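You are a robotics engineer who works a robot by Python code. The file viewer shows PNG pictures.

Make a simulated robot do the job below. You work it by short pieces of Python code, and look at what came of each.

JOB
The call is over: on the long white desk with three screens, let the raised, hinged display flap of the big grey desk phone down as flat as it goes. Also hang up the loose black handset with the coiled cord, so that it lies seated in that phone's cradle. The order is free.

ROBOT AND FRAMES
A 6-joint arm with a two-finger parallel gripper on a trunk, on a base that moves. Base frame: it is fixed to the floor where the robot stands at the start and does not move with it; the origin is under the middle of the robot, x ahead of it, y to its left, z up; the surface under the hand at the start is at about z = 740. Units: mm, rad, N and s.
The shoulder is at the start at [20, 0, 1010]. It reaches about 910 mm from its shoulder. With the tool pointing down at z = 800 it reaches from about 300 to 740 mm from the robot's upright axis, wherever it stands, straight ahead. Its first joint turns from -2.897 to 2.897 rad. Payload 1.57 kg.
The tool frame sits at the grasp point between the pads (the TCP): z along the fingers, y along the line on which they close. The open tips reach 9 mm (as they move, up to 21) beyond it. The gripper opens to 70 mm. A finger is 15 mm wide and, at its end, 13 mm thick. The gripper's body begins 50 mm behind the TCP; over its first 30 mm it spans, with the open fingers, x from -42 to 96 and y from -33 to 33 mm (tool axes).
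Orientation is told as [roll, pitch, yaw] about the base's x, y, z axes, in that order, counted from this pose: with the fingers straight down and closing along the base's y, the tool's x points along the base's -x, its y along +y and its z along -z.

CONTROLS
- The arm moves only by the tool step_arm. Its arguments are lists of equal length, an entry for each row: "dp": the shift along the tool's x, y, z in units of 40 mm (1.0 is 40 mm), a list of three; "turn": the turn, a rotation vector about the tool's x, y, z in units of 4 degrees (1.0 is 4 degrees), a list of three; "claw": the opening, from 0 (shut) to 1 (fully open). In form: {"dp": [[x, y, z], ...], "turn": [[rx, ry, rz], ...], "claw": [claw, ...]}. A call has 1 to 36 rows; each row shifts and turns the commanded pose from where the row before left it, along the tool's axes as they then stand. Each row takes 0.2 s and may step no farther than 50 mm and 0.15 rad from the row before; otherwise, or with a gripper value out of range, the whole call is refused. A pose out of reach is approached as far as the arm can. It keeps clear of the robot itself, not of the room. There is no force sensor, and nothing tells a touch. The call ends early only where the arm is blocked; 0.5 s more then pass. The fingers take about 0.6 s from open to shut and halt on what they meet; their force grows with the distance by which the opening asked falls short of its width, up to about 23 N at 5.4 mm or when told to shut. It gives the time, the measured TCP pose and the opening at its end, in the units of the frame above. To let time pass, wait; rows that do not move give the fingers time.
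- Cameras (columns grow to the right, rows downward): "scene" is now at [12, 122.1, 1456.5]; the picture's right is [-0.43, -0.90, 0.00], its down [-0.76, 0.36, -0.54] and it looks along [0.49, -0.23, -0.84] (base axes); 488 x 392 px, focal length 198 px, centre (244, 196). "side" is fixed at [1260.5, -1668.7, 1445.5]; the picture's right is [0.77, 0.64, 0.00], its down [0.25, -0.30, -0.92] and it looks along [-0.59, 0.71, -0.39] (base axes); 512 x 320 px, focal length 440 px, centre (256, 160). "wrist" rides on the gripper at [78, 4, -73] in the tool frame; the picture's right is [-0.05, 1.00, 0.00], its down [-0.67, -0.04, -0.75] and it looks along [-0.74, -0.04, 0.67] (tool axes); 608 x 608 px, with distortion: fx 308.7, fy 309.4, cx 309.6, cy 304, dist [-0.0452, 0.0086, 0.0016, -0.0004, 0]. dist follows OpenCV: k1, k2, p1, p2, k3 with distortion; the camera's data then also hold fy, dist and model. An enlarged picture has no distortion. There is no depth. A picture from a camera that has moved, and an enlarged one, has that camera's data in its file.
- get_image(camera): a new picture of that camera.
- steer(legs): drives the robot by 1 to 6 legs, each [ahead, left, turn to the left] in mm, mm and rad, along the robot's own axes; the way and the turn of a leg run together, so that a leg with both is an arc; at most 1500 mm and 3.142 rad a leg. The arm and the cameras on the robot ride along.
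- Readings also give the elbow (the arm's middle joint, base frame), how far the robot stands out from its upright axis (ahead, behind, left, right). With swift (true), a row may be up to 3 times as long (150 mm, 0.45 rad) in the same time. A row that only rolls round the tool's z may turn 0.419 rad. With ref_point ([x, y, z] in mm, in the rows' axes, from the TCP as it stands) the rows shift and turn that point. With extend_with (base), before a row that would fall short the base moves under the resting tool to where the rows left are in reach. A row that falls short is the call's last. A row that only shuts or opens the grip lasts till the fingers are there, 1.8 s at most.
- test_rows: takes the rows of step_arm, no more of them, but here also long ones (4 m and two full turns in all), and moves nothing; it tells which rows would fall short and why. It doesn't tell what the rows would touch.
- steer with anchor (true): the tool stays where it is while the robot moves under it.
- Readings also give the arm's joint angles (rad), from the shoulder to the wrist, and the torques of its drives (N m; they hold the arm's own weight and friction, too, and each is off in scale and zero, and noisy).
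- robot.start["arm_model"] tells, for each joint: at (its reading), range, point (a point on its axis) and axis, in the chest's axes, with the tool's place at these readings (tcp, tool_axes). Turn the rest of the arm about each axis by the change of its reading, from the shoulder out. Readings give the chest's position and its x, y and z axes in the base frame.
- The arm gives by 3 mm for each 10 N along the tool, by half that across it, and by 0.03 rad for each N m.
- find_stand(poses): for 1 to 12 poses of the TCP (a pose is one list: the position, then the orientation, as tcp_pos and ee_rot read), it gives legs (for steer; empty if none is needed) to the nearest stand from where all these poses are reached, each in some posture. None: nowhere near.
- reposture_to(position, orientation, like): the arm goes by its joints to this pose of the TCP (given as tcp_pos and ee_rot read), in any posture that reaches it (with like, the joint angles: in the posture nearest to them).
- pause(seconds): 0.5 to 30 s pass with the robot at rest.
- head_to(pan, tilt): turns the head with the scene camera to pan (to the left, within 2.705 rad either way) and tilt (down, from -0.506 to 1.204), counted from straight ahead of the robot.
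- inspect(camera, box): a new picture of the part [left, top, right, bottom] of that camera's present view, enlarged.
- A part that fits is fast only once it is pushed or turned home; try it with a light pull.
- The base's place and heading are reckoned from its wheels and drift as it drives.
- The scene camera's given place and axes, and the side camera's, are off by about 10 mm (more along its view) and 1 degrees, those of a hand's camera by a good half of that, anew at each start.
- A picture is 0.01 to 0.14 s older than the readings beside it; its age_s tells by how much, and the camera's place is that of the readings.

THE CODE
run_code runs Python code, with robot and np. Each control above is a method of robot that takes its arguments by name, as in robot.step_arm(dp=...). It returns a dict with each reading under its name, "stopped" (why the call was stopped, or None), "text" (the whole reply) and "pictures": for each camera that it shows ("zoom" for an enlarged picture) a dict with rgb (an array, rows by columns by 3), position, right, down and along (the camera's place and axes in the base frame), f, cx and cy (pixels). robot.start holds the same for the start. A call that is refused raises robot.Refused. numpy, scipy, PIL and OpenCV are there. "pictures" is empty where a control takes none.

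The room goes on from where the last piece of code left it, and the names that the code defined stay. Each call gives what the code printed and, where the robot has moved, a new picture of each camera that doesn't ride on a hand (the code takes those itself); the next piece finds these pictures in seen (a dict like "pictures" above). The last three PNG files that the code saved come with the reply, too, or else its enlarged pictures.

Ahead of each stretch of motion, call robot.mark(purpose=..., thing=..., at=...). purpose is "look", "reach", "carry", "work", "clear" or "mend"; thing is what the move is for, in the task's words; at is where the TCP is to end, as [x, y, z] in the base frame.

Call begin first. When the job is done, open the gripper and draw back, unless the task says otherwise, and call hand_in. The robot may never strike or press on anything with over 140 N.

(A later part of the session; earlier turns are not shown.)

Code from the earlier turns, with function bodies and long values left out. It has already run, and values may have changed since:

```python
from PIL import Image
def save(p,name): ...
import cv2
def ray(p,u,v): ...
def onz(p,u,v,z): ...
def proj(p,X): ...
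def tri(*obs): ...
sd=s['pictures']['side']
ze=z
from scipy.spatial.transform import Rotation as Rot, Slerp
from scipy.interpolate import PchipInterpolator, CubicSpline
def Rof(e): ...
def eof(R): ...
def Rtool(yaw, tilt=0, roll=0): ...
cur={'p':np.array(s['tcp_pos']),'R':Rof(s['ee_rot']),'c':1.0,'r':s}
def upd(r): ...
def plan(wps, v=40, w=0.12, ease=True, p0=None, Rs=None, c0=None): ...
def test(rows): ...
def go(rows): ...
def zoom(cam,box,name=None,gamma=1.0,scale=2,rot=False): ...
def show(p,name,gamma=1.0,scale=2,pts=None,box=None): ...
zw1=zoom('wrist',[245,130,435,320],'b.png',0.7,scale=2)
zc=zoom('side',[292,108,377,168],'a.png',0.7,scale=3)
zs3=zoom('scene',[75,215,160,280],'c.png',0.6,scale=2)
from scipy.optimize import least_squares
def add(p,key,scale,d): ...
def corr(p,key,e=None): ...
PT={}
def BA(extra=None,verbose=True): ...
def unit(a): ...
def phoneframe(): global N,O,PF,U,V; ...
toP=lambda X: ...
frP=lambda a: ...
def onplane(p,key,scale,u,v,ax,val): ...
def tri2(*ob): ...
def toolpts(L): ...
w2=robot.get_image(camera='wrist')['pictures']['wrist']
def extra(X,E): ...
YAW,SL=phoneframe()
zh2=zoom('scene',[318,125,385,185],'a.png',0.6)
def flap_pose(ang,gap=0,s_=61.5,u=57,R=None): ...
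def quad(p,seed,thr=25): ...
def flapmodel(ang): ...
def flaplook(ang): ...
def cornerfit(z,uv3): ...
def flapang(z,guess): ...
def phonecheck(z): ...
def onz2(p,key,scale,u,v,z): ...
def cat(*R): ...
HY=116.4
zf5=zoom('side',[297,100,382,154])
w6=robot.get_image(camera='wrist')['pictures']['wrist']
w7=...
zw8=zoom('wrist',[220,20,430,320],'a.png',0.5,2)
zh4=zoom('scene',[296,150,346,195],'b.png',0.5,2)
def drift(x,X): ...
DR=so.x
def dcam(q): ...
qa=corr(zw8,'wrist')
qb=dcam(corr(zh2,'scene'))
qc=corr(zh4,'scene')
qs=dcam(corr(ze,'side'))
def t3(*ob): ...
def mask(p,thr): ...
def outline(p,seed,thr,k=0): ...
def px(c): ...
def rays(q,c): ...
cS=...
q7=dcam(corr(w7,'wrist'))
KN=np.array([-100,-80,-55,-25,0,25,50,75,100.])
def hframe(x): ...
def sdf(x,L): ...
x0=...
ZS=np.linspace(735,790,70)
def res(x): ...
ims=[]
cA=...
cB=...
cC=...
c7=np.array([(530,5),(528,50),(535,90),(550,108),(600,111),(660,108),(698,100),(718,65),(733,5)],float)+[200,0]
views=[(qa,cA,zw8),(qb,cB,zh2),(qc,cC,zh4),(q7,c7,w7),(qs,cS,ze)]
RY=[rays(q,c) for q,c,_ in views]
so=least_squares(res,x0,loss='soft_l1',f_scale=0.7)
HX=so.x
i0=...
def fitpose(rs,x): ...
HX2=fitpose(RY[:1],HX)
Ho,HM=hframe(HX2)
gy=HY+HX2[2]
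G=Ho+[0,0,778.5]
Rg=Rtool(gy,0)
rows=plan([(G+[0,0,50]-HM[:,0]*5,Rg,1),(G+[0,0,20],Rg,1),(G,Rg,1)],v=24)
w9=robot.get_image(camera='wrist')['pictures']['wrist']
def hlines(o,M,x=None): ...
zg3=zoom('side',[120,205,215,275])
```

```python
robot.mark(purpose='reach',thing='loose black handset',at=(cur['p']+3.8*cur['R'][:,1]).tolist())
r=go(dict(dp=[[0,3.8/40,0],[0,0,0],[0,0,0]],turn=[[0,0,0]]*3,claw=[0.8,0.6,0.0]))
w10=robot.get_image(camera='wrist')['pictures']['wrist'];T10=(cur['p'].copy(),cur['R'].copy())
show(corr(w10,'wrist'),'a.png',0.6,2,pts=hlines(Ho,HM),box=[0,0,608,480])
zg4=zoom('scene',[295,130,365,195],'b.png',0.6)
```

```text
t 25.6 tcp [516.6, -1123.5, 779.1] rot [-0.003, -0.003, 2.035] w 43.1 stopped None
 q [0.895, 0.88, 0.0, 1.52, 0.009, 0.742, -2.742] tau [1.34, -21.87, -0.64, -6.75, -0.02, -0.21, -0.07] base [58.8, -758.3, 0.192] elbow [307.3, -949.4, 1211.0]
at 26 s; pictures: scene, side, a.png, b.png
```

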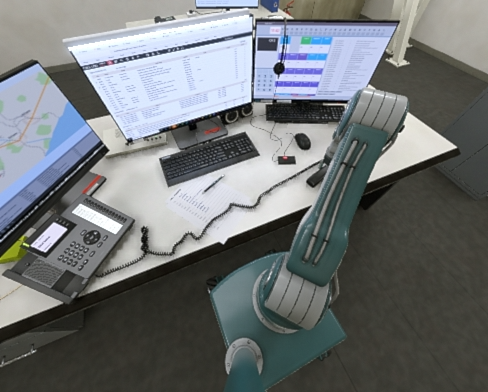

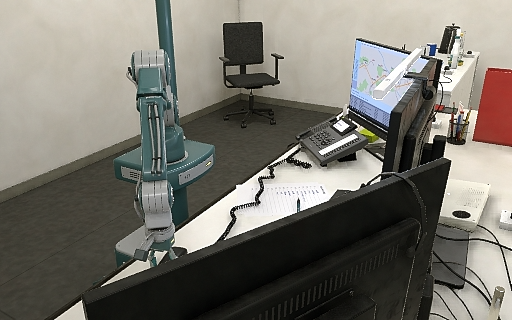

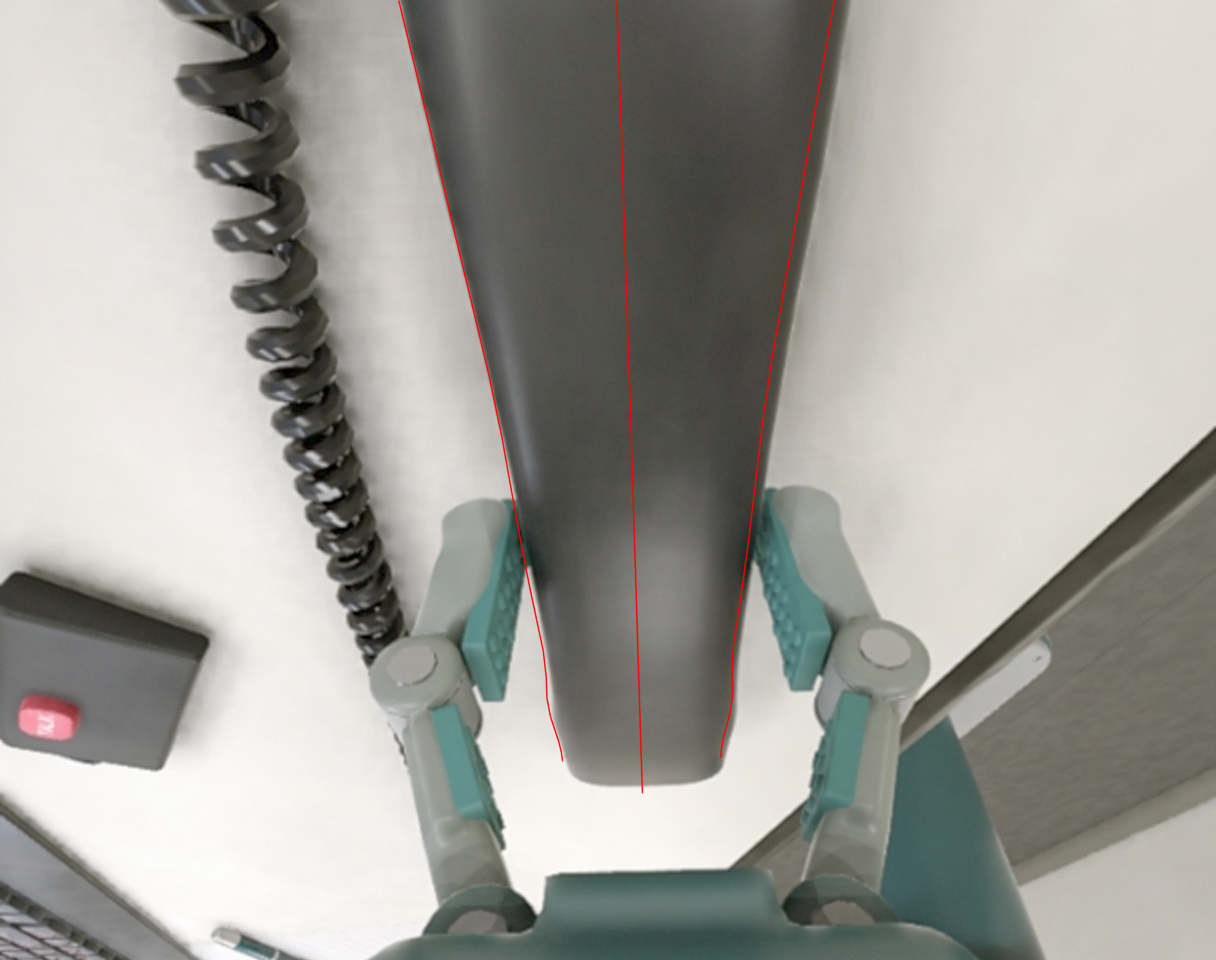

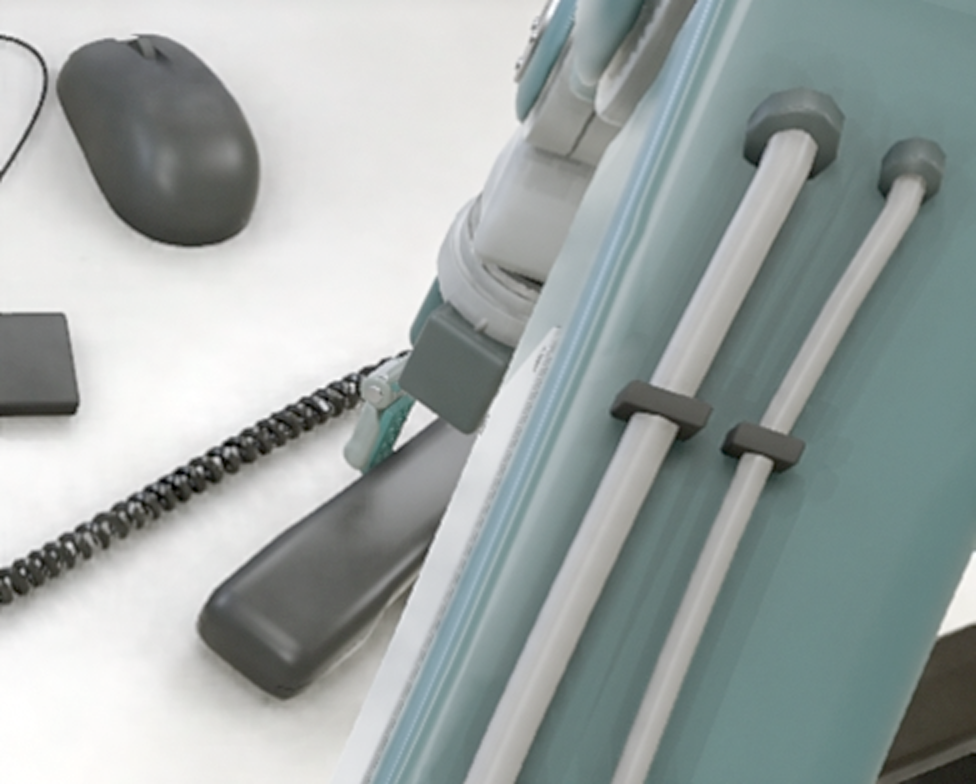

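```python
O=drift(DR,O);Md=Rot.from_euler('z',DR[2]).as_matrix();PF=Md@PF;U,V,N=PF.T;YAW+=np.degrees(DR[2])
PT2={k:drift(DR,v) for k,v in PT.items()}
# handset in tool frame
HoT=T10[1].T@(Ho-T10[0]);HMT=T10[1].T@HM
print(HoT,HMT.round(3).tolist())
p0=cur['p']
rows=plan([(p0+[0,2,45],Rtool(116.5,0),0),([500,-1075,885],Rtool(114,0),0),([465,-830,945],Rtool(102,3),0),([435,-480,945],Rtool(78,11),0)],v=36)
rows2=plan([([365,-225,920],Rtool(60,20),0),(frP([-34,-33,75]),Rtool(YAW,SL),0)],v=32,p0=[435,-480,945],Rs=Rtool(78,11))
test(rows)
robot.mark(purpose='carry',thing='loose black handset',at=frP([-34,-33,23]).tolist())
r=go(rows)
w11=robot.get_image(camera='wrist')['pictures']['wrist'];T11=(cur['p'].copy(),cur['R'].copy())
def inhand(T=None):
    p,R=(cur['p'],cur['R']) if T is None else T
    return p+R@HoT,R@HMT
show(corr(w11,'wrist'),'a.png',0.6,2,pts=hlines(*inhand()),box=[0,0,608,480])
c=proj(sd,cur['p']);zg5=zoom('side',[int(c[0]-43),int(c[1]-27),int(c[0]+43),int(c[1]+27)]);show(dcam(corr(zg5,'side')),'b.png',0.6,3,pts=hlines(*inhand()))
zg6=zoom('side',[170,110,370,260],'c.png',0.8)
```

```text
[  2.8   0.5 779.1] [[-1.0, -0.0, -0.003], [-0.0, 1.0, -0.003], [0.003, -0.003, -1.0]]
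22 rows: every row is in reach
t 31.0 tcp [434.2, -478.5, 943.1] rot [-0.002, -0.188, 1.358] w 43.1 stopped None
 q [-0.41, 0.274, 0.0, 2.047, 0.204, 0.689, -0.902] tau [1.67, -14.75, -0.94, -7.57, 0.16, -0.52, -0.06] base [58.8, -758.3, 0.192] elbow [185.4, -675.8, 1347.7]
at 31 s; pictures: scene, side, a.png, b.png, c.png
```

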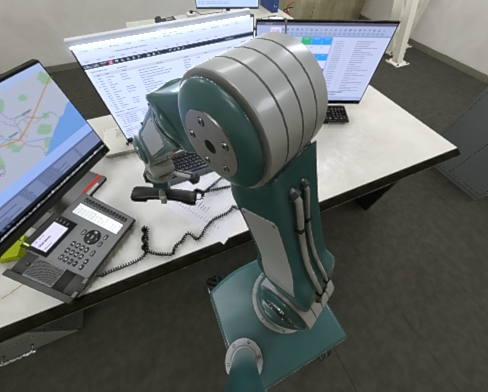

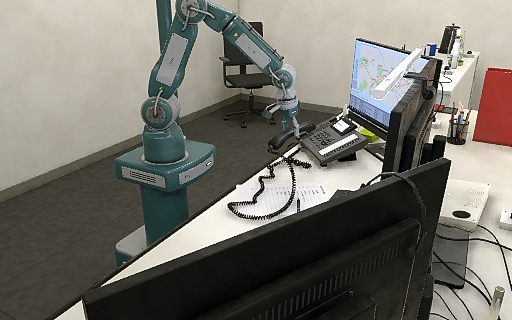

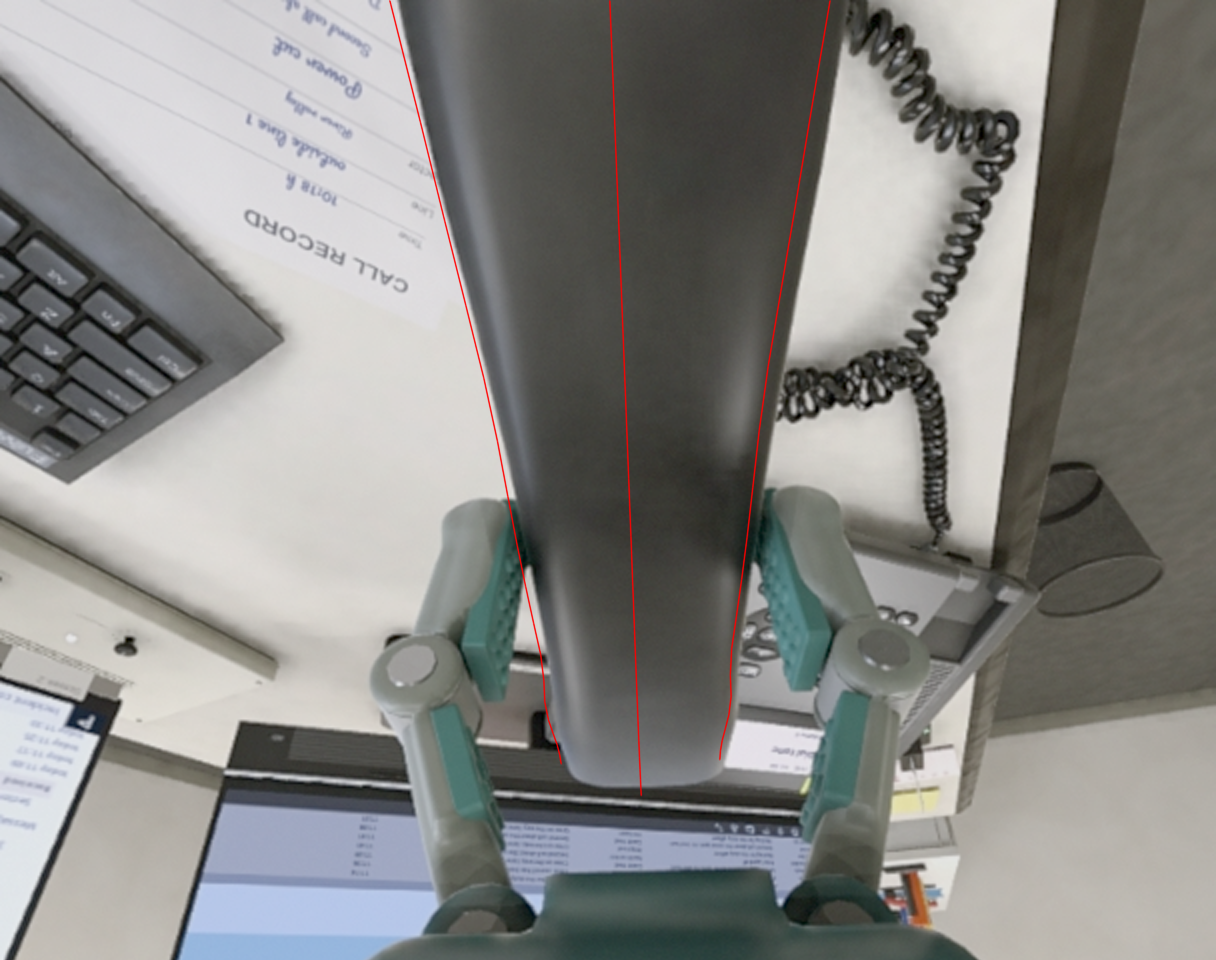

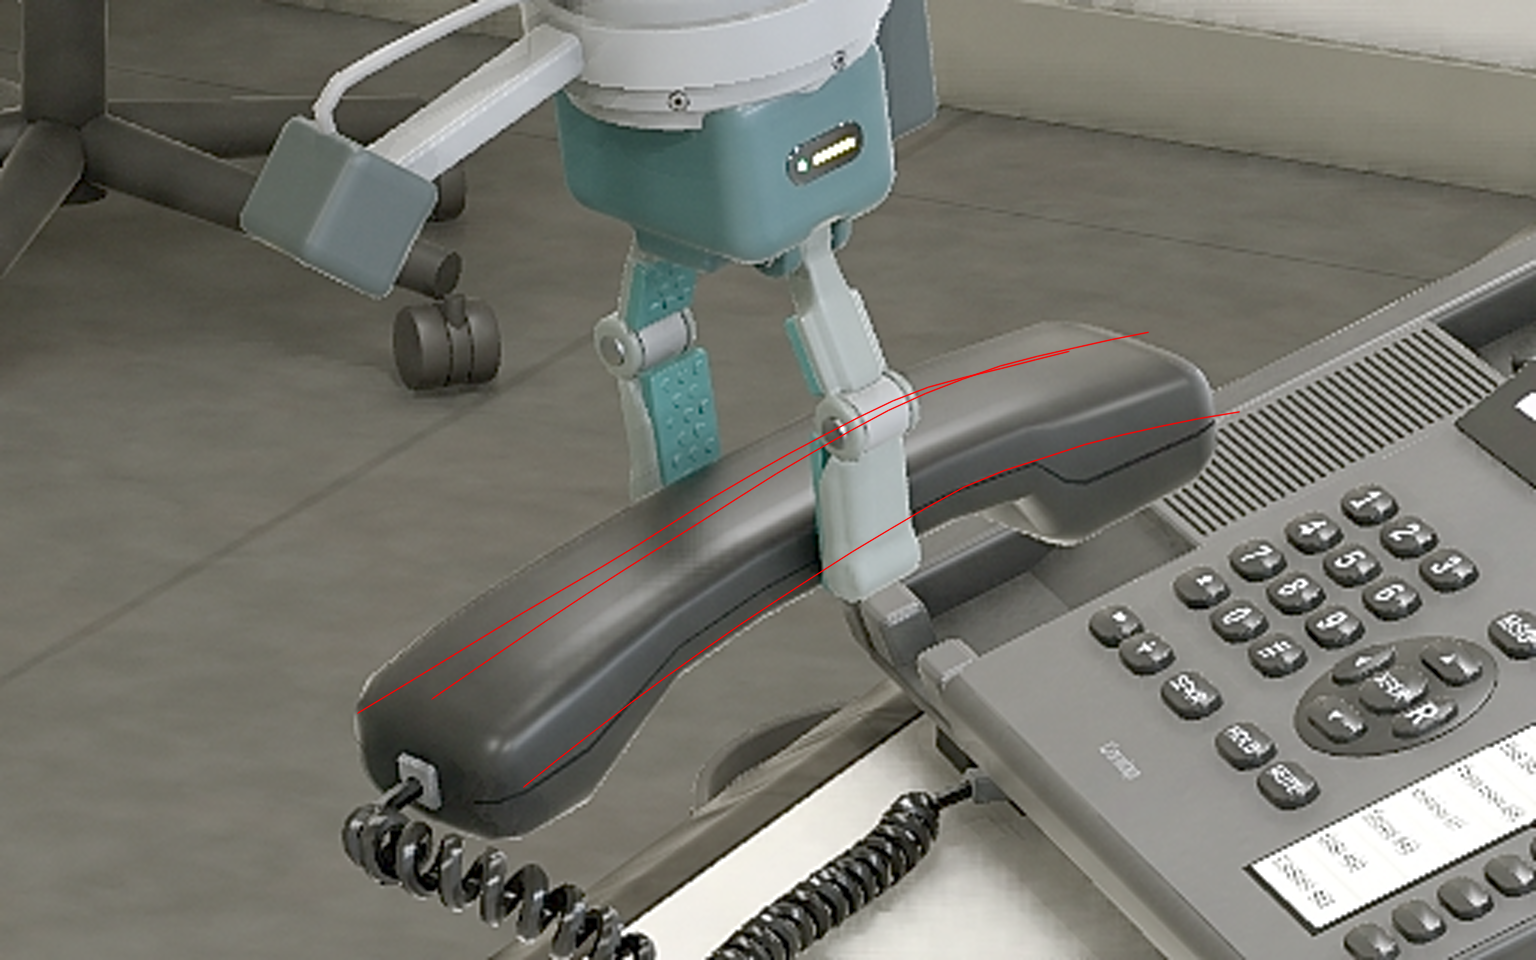

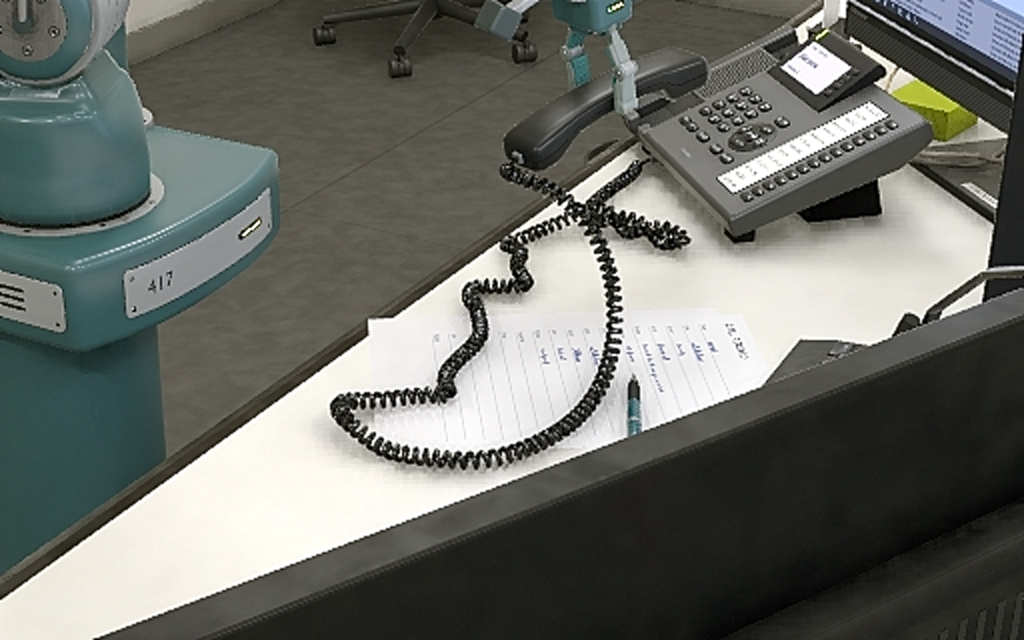

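```python
zg7=zoom('scene',[122,160,212,225]);show(corr(zg7,'scene'),'a.png',0.55,3,pts=hlines(*inhand())+toolpts([[7.5,21.5,19],[-7.5,21.5,19]]))
show(zg5,'b.png',0.5,3)
zg8=zoom('scene',[120,165,260,270],'c.png',0.7)
```

```text
at 31 s; pictures: a.png, b.png, c.png
```

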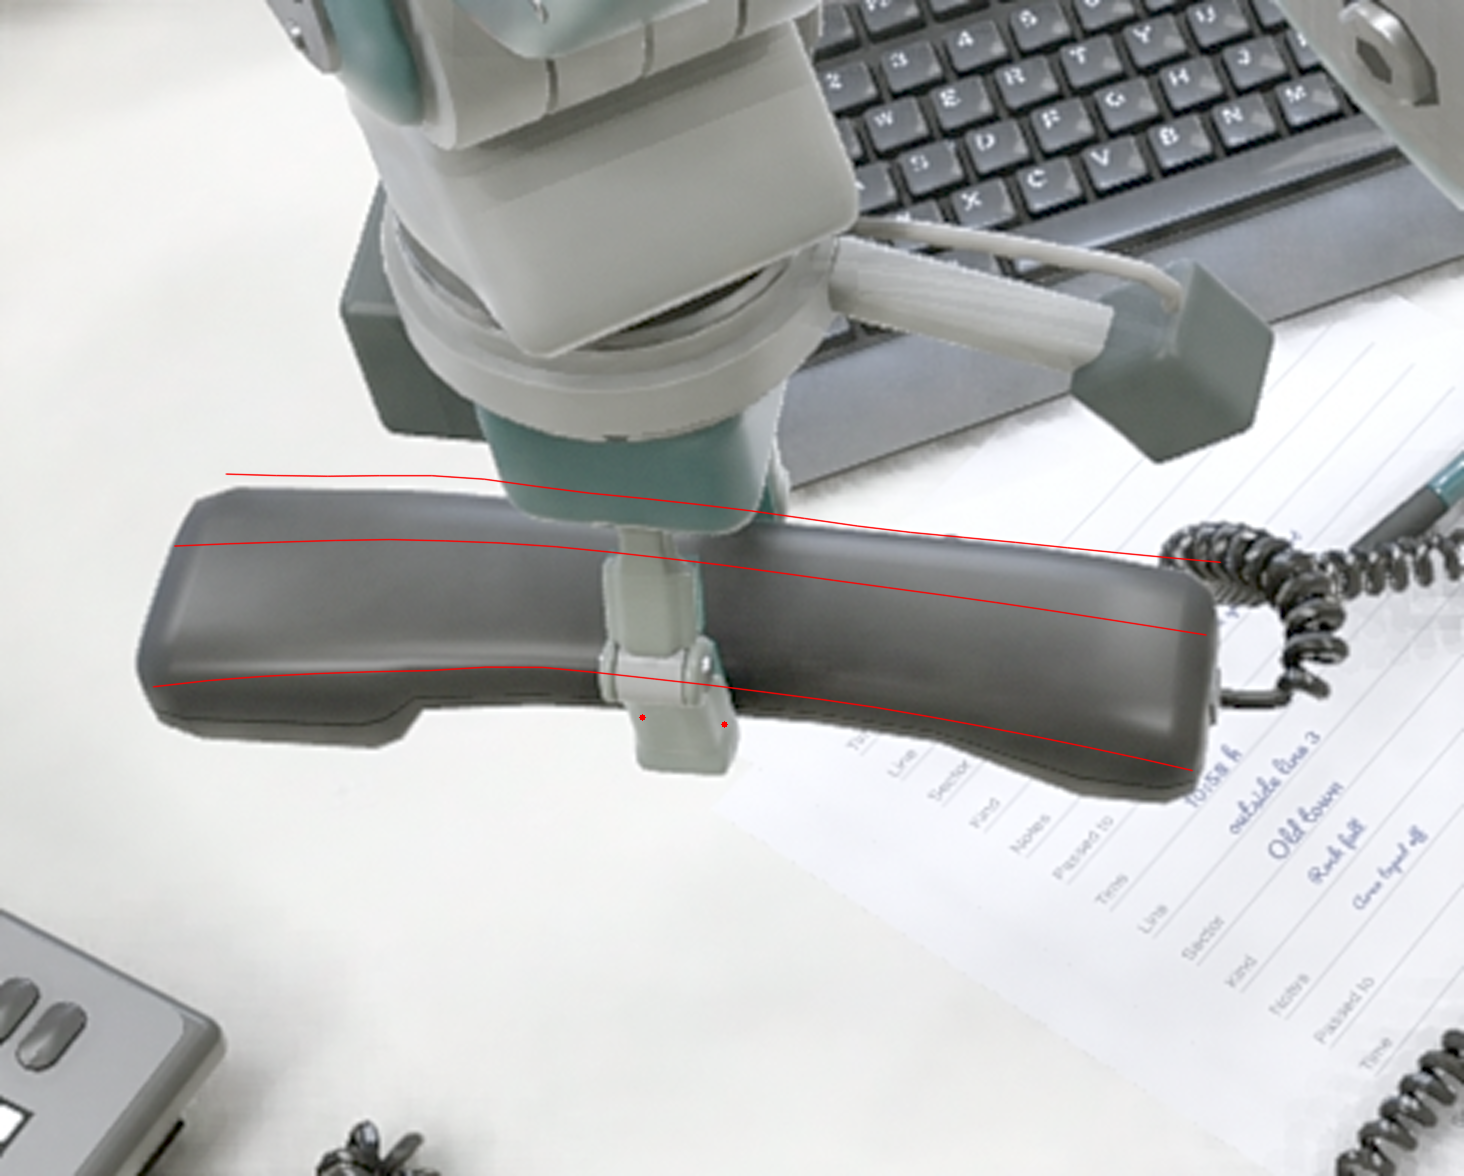

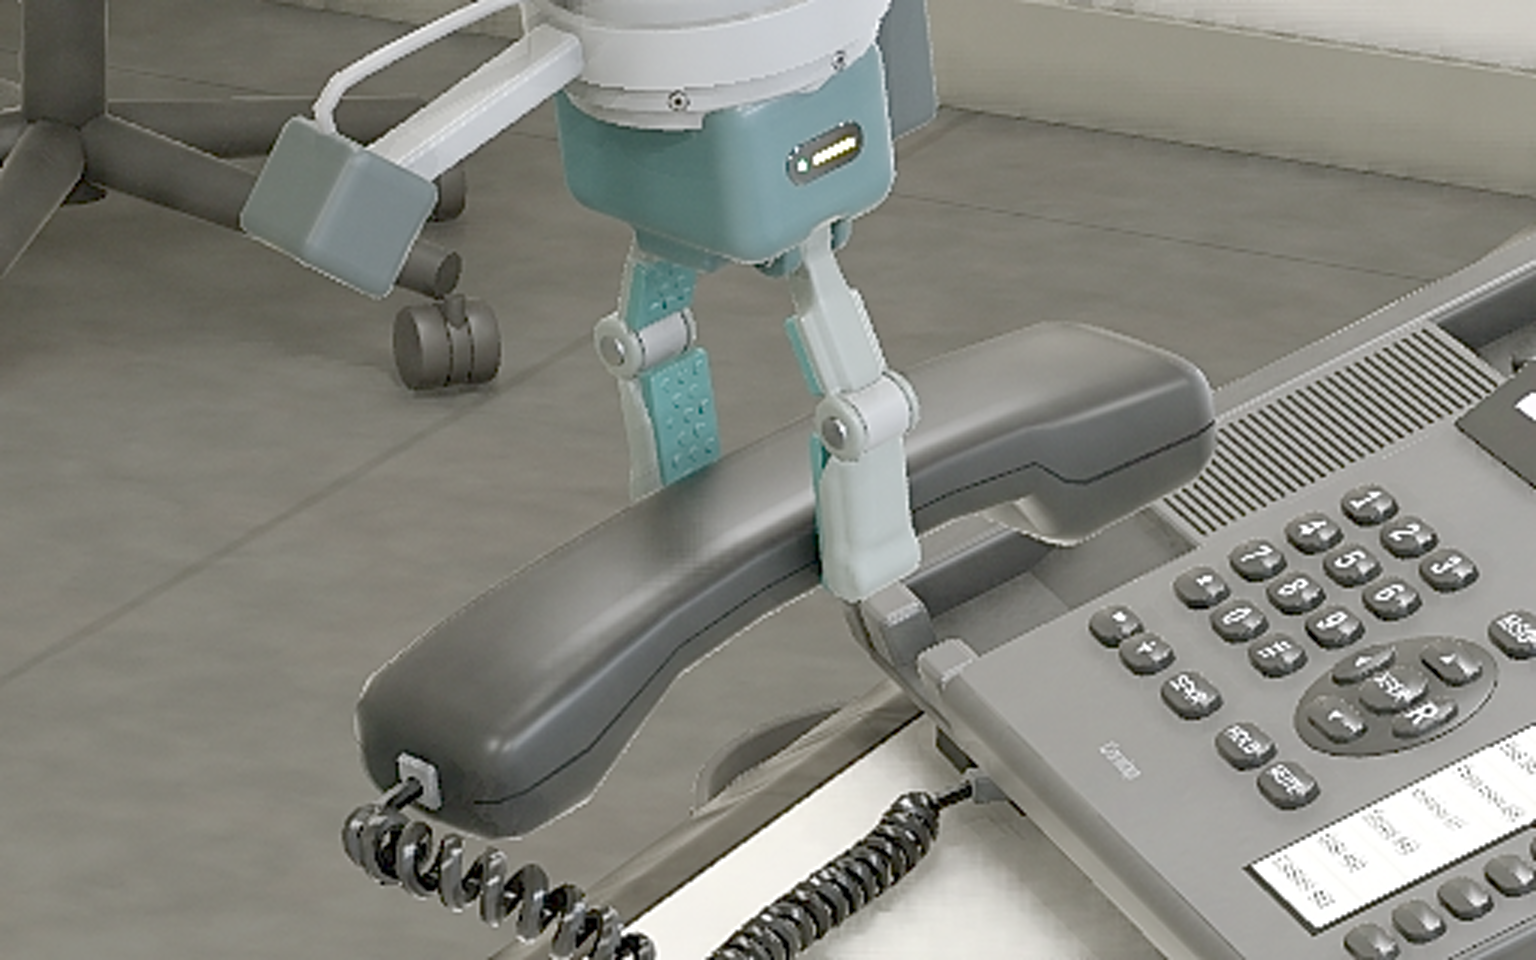

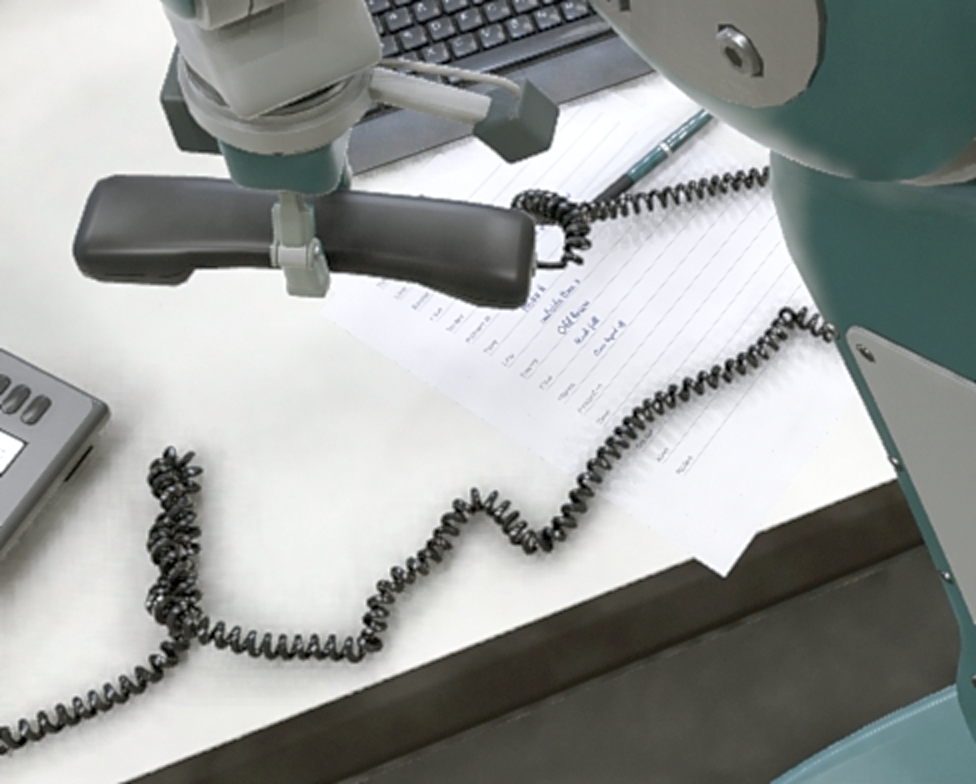

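```python
def tray(q,s_,u,v,T):
    o,d=ray(q,(u+.5)/s_-.5,(v+.5)/s_-.5);return T[1].T@(o-T[0]),T[1].T@d
def hit(od,ax,val): o,d=od;return o+d*(val-o[ax])/d[ax]
qw=corr(w11,'wrist');qS=dcam(corr(zg5,'side'));qC=corr(zg7,'scene')
for xp in(10,11,12): print(xp,hit(tray(qw,2,412,663,T11),0,xp),hit(tray(qw,2,886,648,T11),0,xp))
pinL=hit(tray(qw,2,412,663,T11),0,11);pinR=hit(tray(qw,2,886,648,T11),0,11)
def off(od,P): o,d=od;return (P-o)-d*((P-o)@d)
oS=(off(tray(qS,3,838,430,T11),pinL)+off(tray(qS,3,615,348,T11),pinR))/2;print(off(tray(qS,3,838,430,T11),pinL),off(tray(qS,3,615,348,T11),pinR))
oC=off(tray(qC,3,707,665,T11),pinR);print(oC)
def S(u,v): o,d=tray(qS,3,u,v,T11);return o+oS,d
def C(u,v): o,d=tray(qC,3,u,v,T11);return o+oC,d
def tt(*ods):
    A=sum(np.eye(3)-np.outer(d,d) for o,d in ods);b=sum((np.eye(3)-np.outer(d,d))@o for o,d in ods);X=np.linalg.solve(A,b);return X,[np.linalg.norm(off(od,X)).round(1) for od in ods]
print('plug',tt(S(418,782),C(1219,695)))
print('finger tip scene',hit(C(641,768),1,31),hit(C(728,772),1,31),'side',hit(S(848,600),1,-31),hit(S(915,570),1,-31))
print('side bottom profile')
for uv,y in[((515,838),-18),((585,803),-19),((650,712),-18),((690,668),-17),((820,587),-17),((930,530),-17),((1020,497),-18),((1075,544),-19),((1195,485),-18),((1213,440),-18),((1200,375),-15)]: print(uv,hit(S(*uv),1,y))
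print('seam side');
for uv,y in[((520,797),-24),((590,748),-24),((680,648),-22),((815,566),-21.5),((1035,463),-23),((1080,483),-24),((1205,428),-23)]: print(uv,hit(S(*uv),1,y))
print('seam scene')
for uv,y in[((1165,793),24),((1075,778),24),((950,733),22),((745,708),21.5),((413,700),23),((370,722),24),((190,724),24)]: print(uv,hit(C(*uv),1,y))
print('scene ends',hit(C(138,660),1,18),hit(C(190,510),1,-18),hit(C(1216,610),1,-15),hit(C(1203,770),1,18),hit(C(380,746),1,20),hit(C(205,738),1,20),hit(C(1165,802),1,22))
# cradle again with the refined cameras (first-stand frame)
O1=O.copy();PF1=PF.copy();O=drift([0,0,0],O)-[DR[0],DR[1],0]
def cp(name,*ob):
    X,e=tri2(*ob);print(name,PF1.T@(drift(DR,X)-O1),e)
cp('stopL',(zc,'side',3,182,457),(zw1,'wrist',2,1024,308),(zs3,'scene',2,755,577))
cp('stopR',(zc,'side',3,233,510),(zw1,'wrist',2,880,303),(zs3,'scene',2,843,445))
cp('stopL inner',(zw1,'wrist',2,1000,334),(zs3,'scene',2,753,547))
cp('stopR inner',(zw1,'wrist',2,908,331),(zs3,'scene',2,808,464))
cp('creaseL',(zc,'side',3,310,437),(zw1,'wrist',2,1016,441),(zs3,'scene',2,625,548))
cp('earfloorL',(zw1,'wrist',2,938,925),(zs3,'scene',2,103,297),(w6,'wrist',2,1068,305),(w2,'wrist',2,1015,352))
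cp('hook top',(zw1,'wrist',2,871,851),(zs3,'scene',2,259,251),(w6,'wrist',2,1025,221),(w2,'wrist',2,966,284))
cp('grille TL',(zw1,'wrist',2,968,825),(zs3,'scene',2,224,357),(w6,'wrist',2,1203,172))
cp('grille TR',(zw1,'wrist',2,793,819),(zs3,'scene',2,369,178),(w6,'wrist',2,936,175))
O=O1
```

```text
10 [ 10.  -33.1 -18.9] [ 10.   33.1 -19. ]
11 [ 11.  -32.6 -19.7] [ 11.   32.6 -19.8]
12 [ 12.  -32.2 -20.5] [ 12.   32.1 -20.6]
[-1.3 -2.1  1.7] [-1.3 -1.8  1.3]
[-0.4  0.6  0.3]
plug (array([97.5,  0.7, 28.4]), [np.float64(0.3), np.float64(0.3)])
finger tip scene [-6.9 31.  23.3] [ 9.1 31.  22.2] side [ 12.5 -31.   16.5] [ -5.  -31.   17.6]
side bottom profile
(515, 838) [ 90.2 -18.   37.7]
(585, 803) [ 73.2 -19.   37.5]
(650, 712) [ 53.9 -18.   26.7]
(690, 668) [ 42.  -17.   22.6]
(820, 587) [  7.6 -17.   20. ]
(930, 530) [-21.8 -17.   20.2]
(1020, 497) [-44.9 -18.   22.5]
(1075, 544) [-57.  -19.   37.9]
(1195, 485) [-91.3 -18.   39.6]
(1213, 440) [-97.4 -18.   32. ]
(1200, 375) [-98.3 -15.   18.6]
seam side
(520, 797) [ 92. -24.  26.]
(590, 748) [ 73.9 -24.   23.6]
(680, 648) [ 47.7 -22.   14.2]
(815, 566) [ 11.8 -21.5  12.2]
(1035, 463) [-45.4 -23.   13.7]
(1080, 483) [-55.6 -24.   22.2]
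(1205, 428) [-91.  -23.   25.2]
seam scene
(1165, 793) [89.8 24.  29.3]
(1075, 778) [72.6 24.  26.1]
(950, 733) [49.2 22.  15.9]
(745, 708) [11.5 21.5 13.7]
(413, 700) [-48.7  23.   18.4]
(370, 722) [-57.8  24.   26.4]
(190, 724) [-91.2  24.   32.8]
scene ends [-98.8  18.   20.5] [-99.9 -18.   23.2] [ 95.5 -15.   21.4] [96.5 18.  29.4] [-60.3  20.   42.7] [-92.7  20.   45.1] [89.4 22.  36.5]
stopL [ -54.3 -136.1   -0.4] [0.5, 0.3, 0.4]
stopR [ -12.6 -136.2   -0.9] [0.3, 0.5, 0.4]
stopL inner [ -48.  -130.2   -0.5] [1.0, 1.0]
stopR inner [ -21.8 -129.8   -3.4] [0.8, 0.8]
creaseL [-62.4 -98.5 -16.2] [0.2, 0.7, 0.7]
earfloorL [-62.5  59.2 -16.1] [0.5, 0.5, 1.1, 0.5]
hook top [-34.7  32.7 -10.9] [0.9, 0.2, 1.2, 0.2]
grille TL [-63.2  19.6  -4.1] [0.6, 0.8, 0.6]
grille TR [-5.5 19.3 -3. ] [0.4, 0.1, 0.3]
at 31 s; pictures: none, as the robot has not moved
```

```python
def crop(p,box,name,scale=6,gamma=0.5):
    im=(np.clip((p['rgb']/255.)**gamma,0,1)*255).astype(np.float32)[box[1]:box[3],box[0]:box[2]]
    lo,hi=np.percentile(im,1),np.percentile(im,92);im=np.clip((im-lo)/(hi-lo),0,1)*255
    Image.fromarray(cv2.resize(im.astype(np.uint8),None,fx=scale,fy=scale,interpolation=cv2.INTER_CUBIC)).save(name)
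crop(zc,[35,90,175,200],'a.png',8)
crop(zf5,[165,85,265,165],'b.png',8)
zs5=zoom('scene',[0,240,85,310],'c.png',0.55,3)
```

```text
at 31 s; pictures: a.png, b.png, c.png
```

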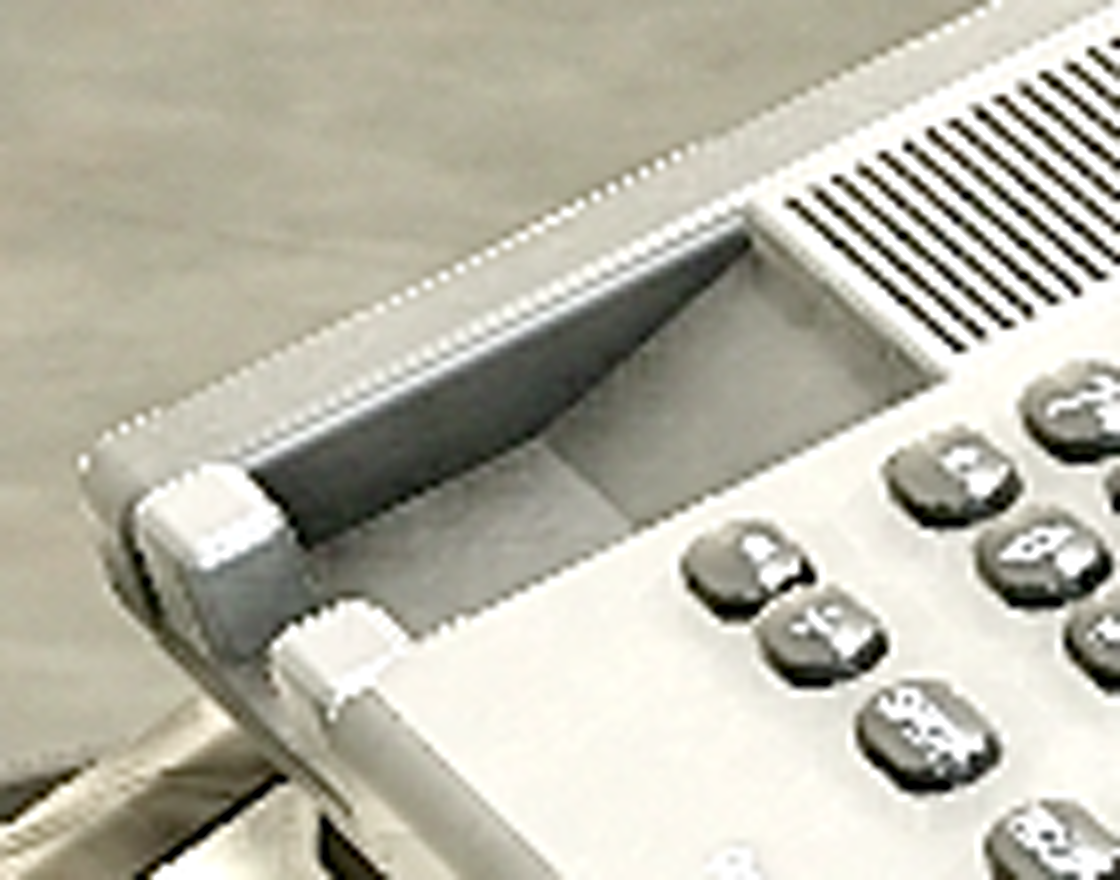

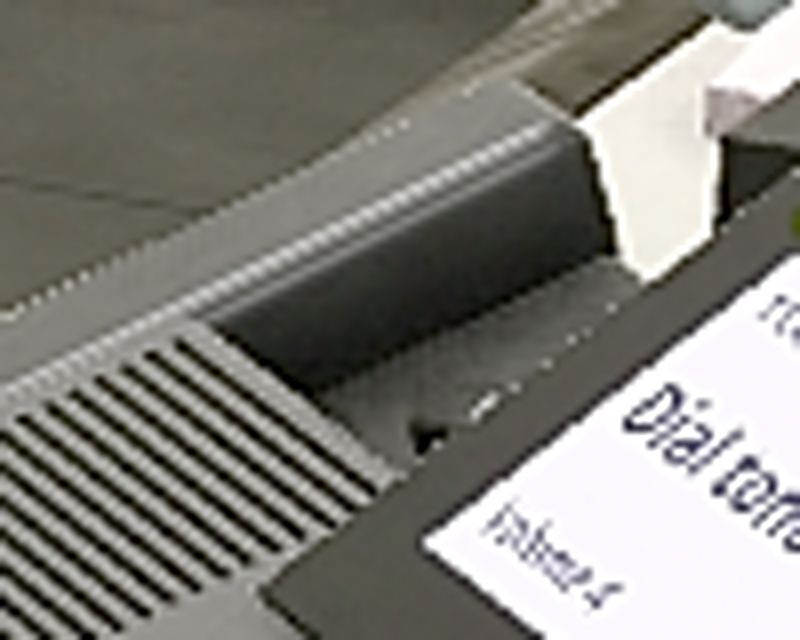

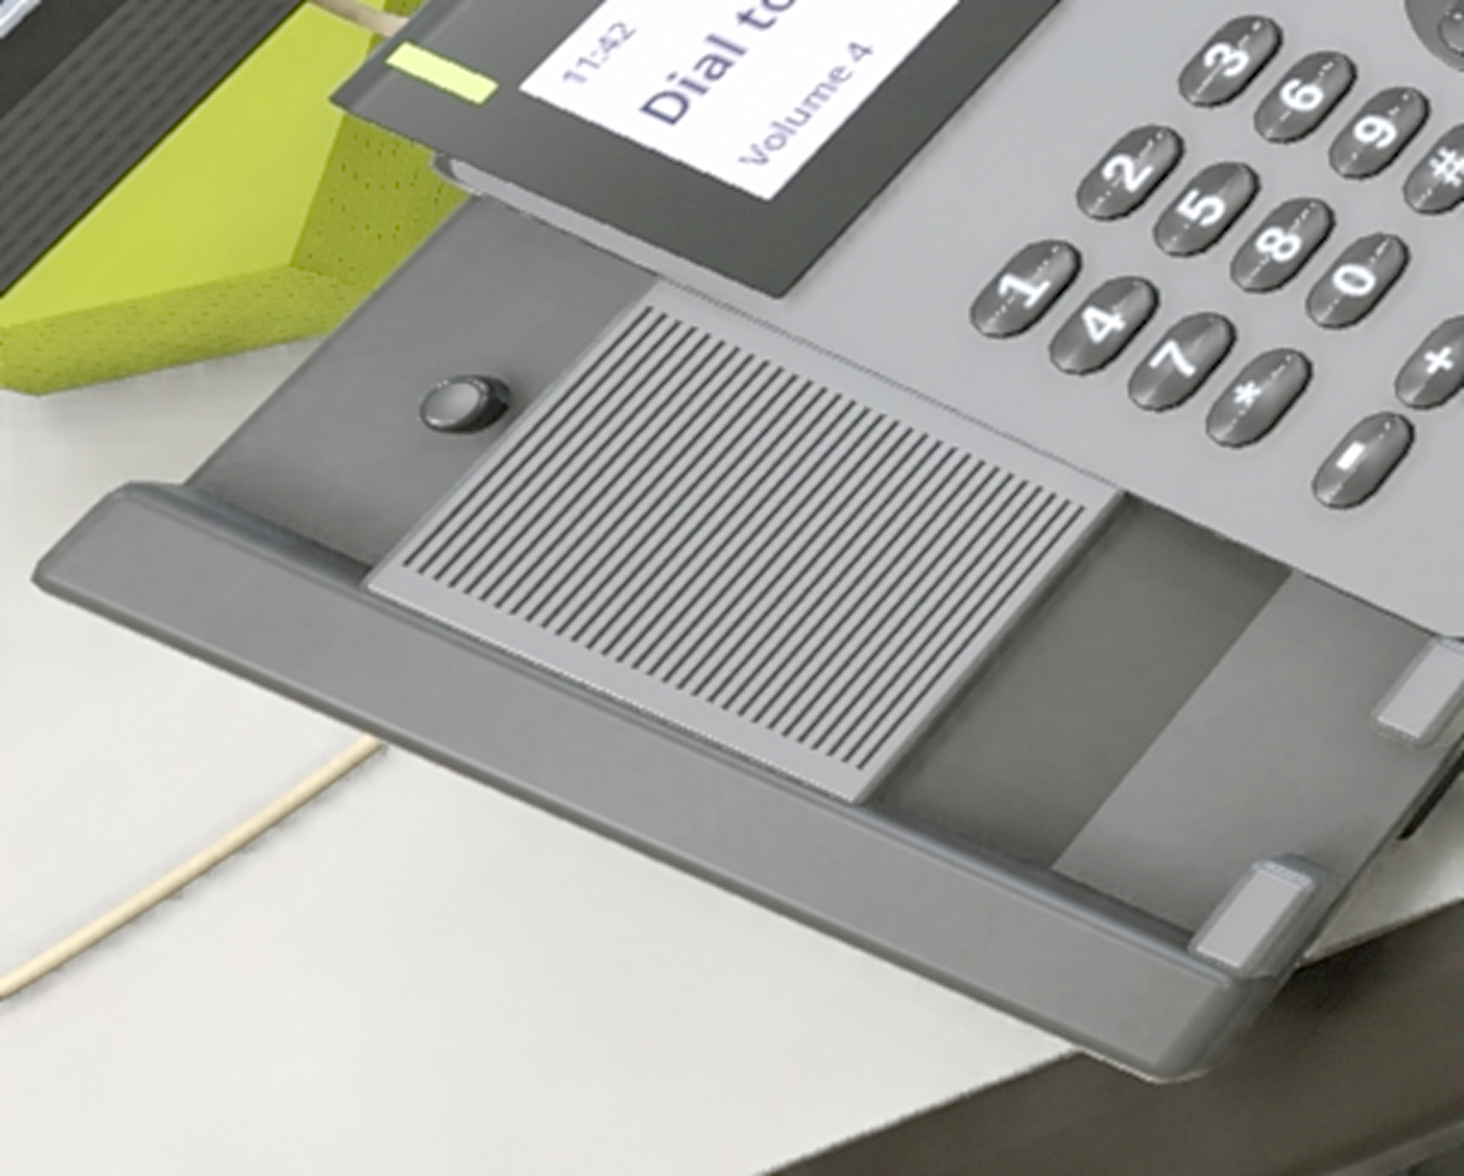

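```python
seat=np.array([-34,-29,23.3]);Rs_=Rtool(YAW,SL)
print(toP(cur['p']))
rows=plan([(frP([95,-125,135]),Rtool(64,18),0),(frP([0,-55,92]),Rtool(56,21.5),0),(frP(seat+[0,-2,58]),Rs_,0),(frP(seat+[0,0,40]),Rs_,0)],v=28)
test(rows)
robot.mark(purpose='carry',thing='loose black handset',at=frP(seat).tolist())
r=go(rows);print(toP(cur['p']),np.degrees(Rot.from_matrix(Rs_.T@cur['R']).as_rotvec()))
w12=robot.get_image(camera='wrist')['pictures']['wrist'];T12=(cur['p'].copy(),cur['R'].copy())
CR=[np.array([frP([u,v,0]) for v in np.linspace(-131,60,12)]) for u in(-62.7,-5.3)]
show(corr(w12,'wrist'),'a.png',0.55,2,pts=CR+[PT2[k] for k in('k1','k2','k3','fBL','msg','ks')],box=[0,0,608,480])
zp1=zoom('side',[280,100,366,166],'b.png',0.6,3)
zp2=zoom('scene',[0,205,125,315],'c.png',0.55,3)
```

```text
[ 298.7 -213.1  211. ]
17 rows: every row is in reach
t 34.9 tcp [293.4, -104.4, 876.9] rot [0.005, -0.386, 0.951] w 43.1 stopped None
 q [-1.089, 0.834, 0.0, 1.328, -0.202, 0.618, 0.473] tau [1.78, -24.09, -0.73, -8.66, -0.23, -1.01, -0.12] base [58.8, -758.3, 0.192] elbow [158.4, -469.9, 1221.8]
[-32.5 -30.6  65.5] [-0.2 -0.   0.2]
at 35 s; pictures: scene, side, a.png, b.png, c.png
```

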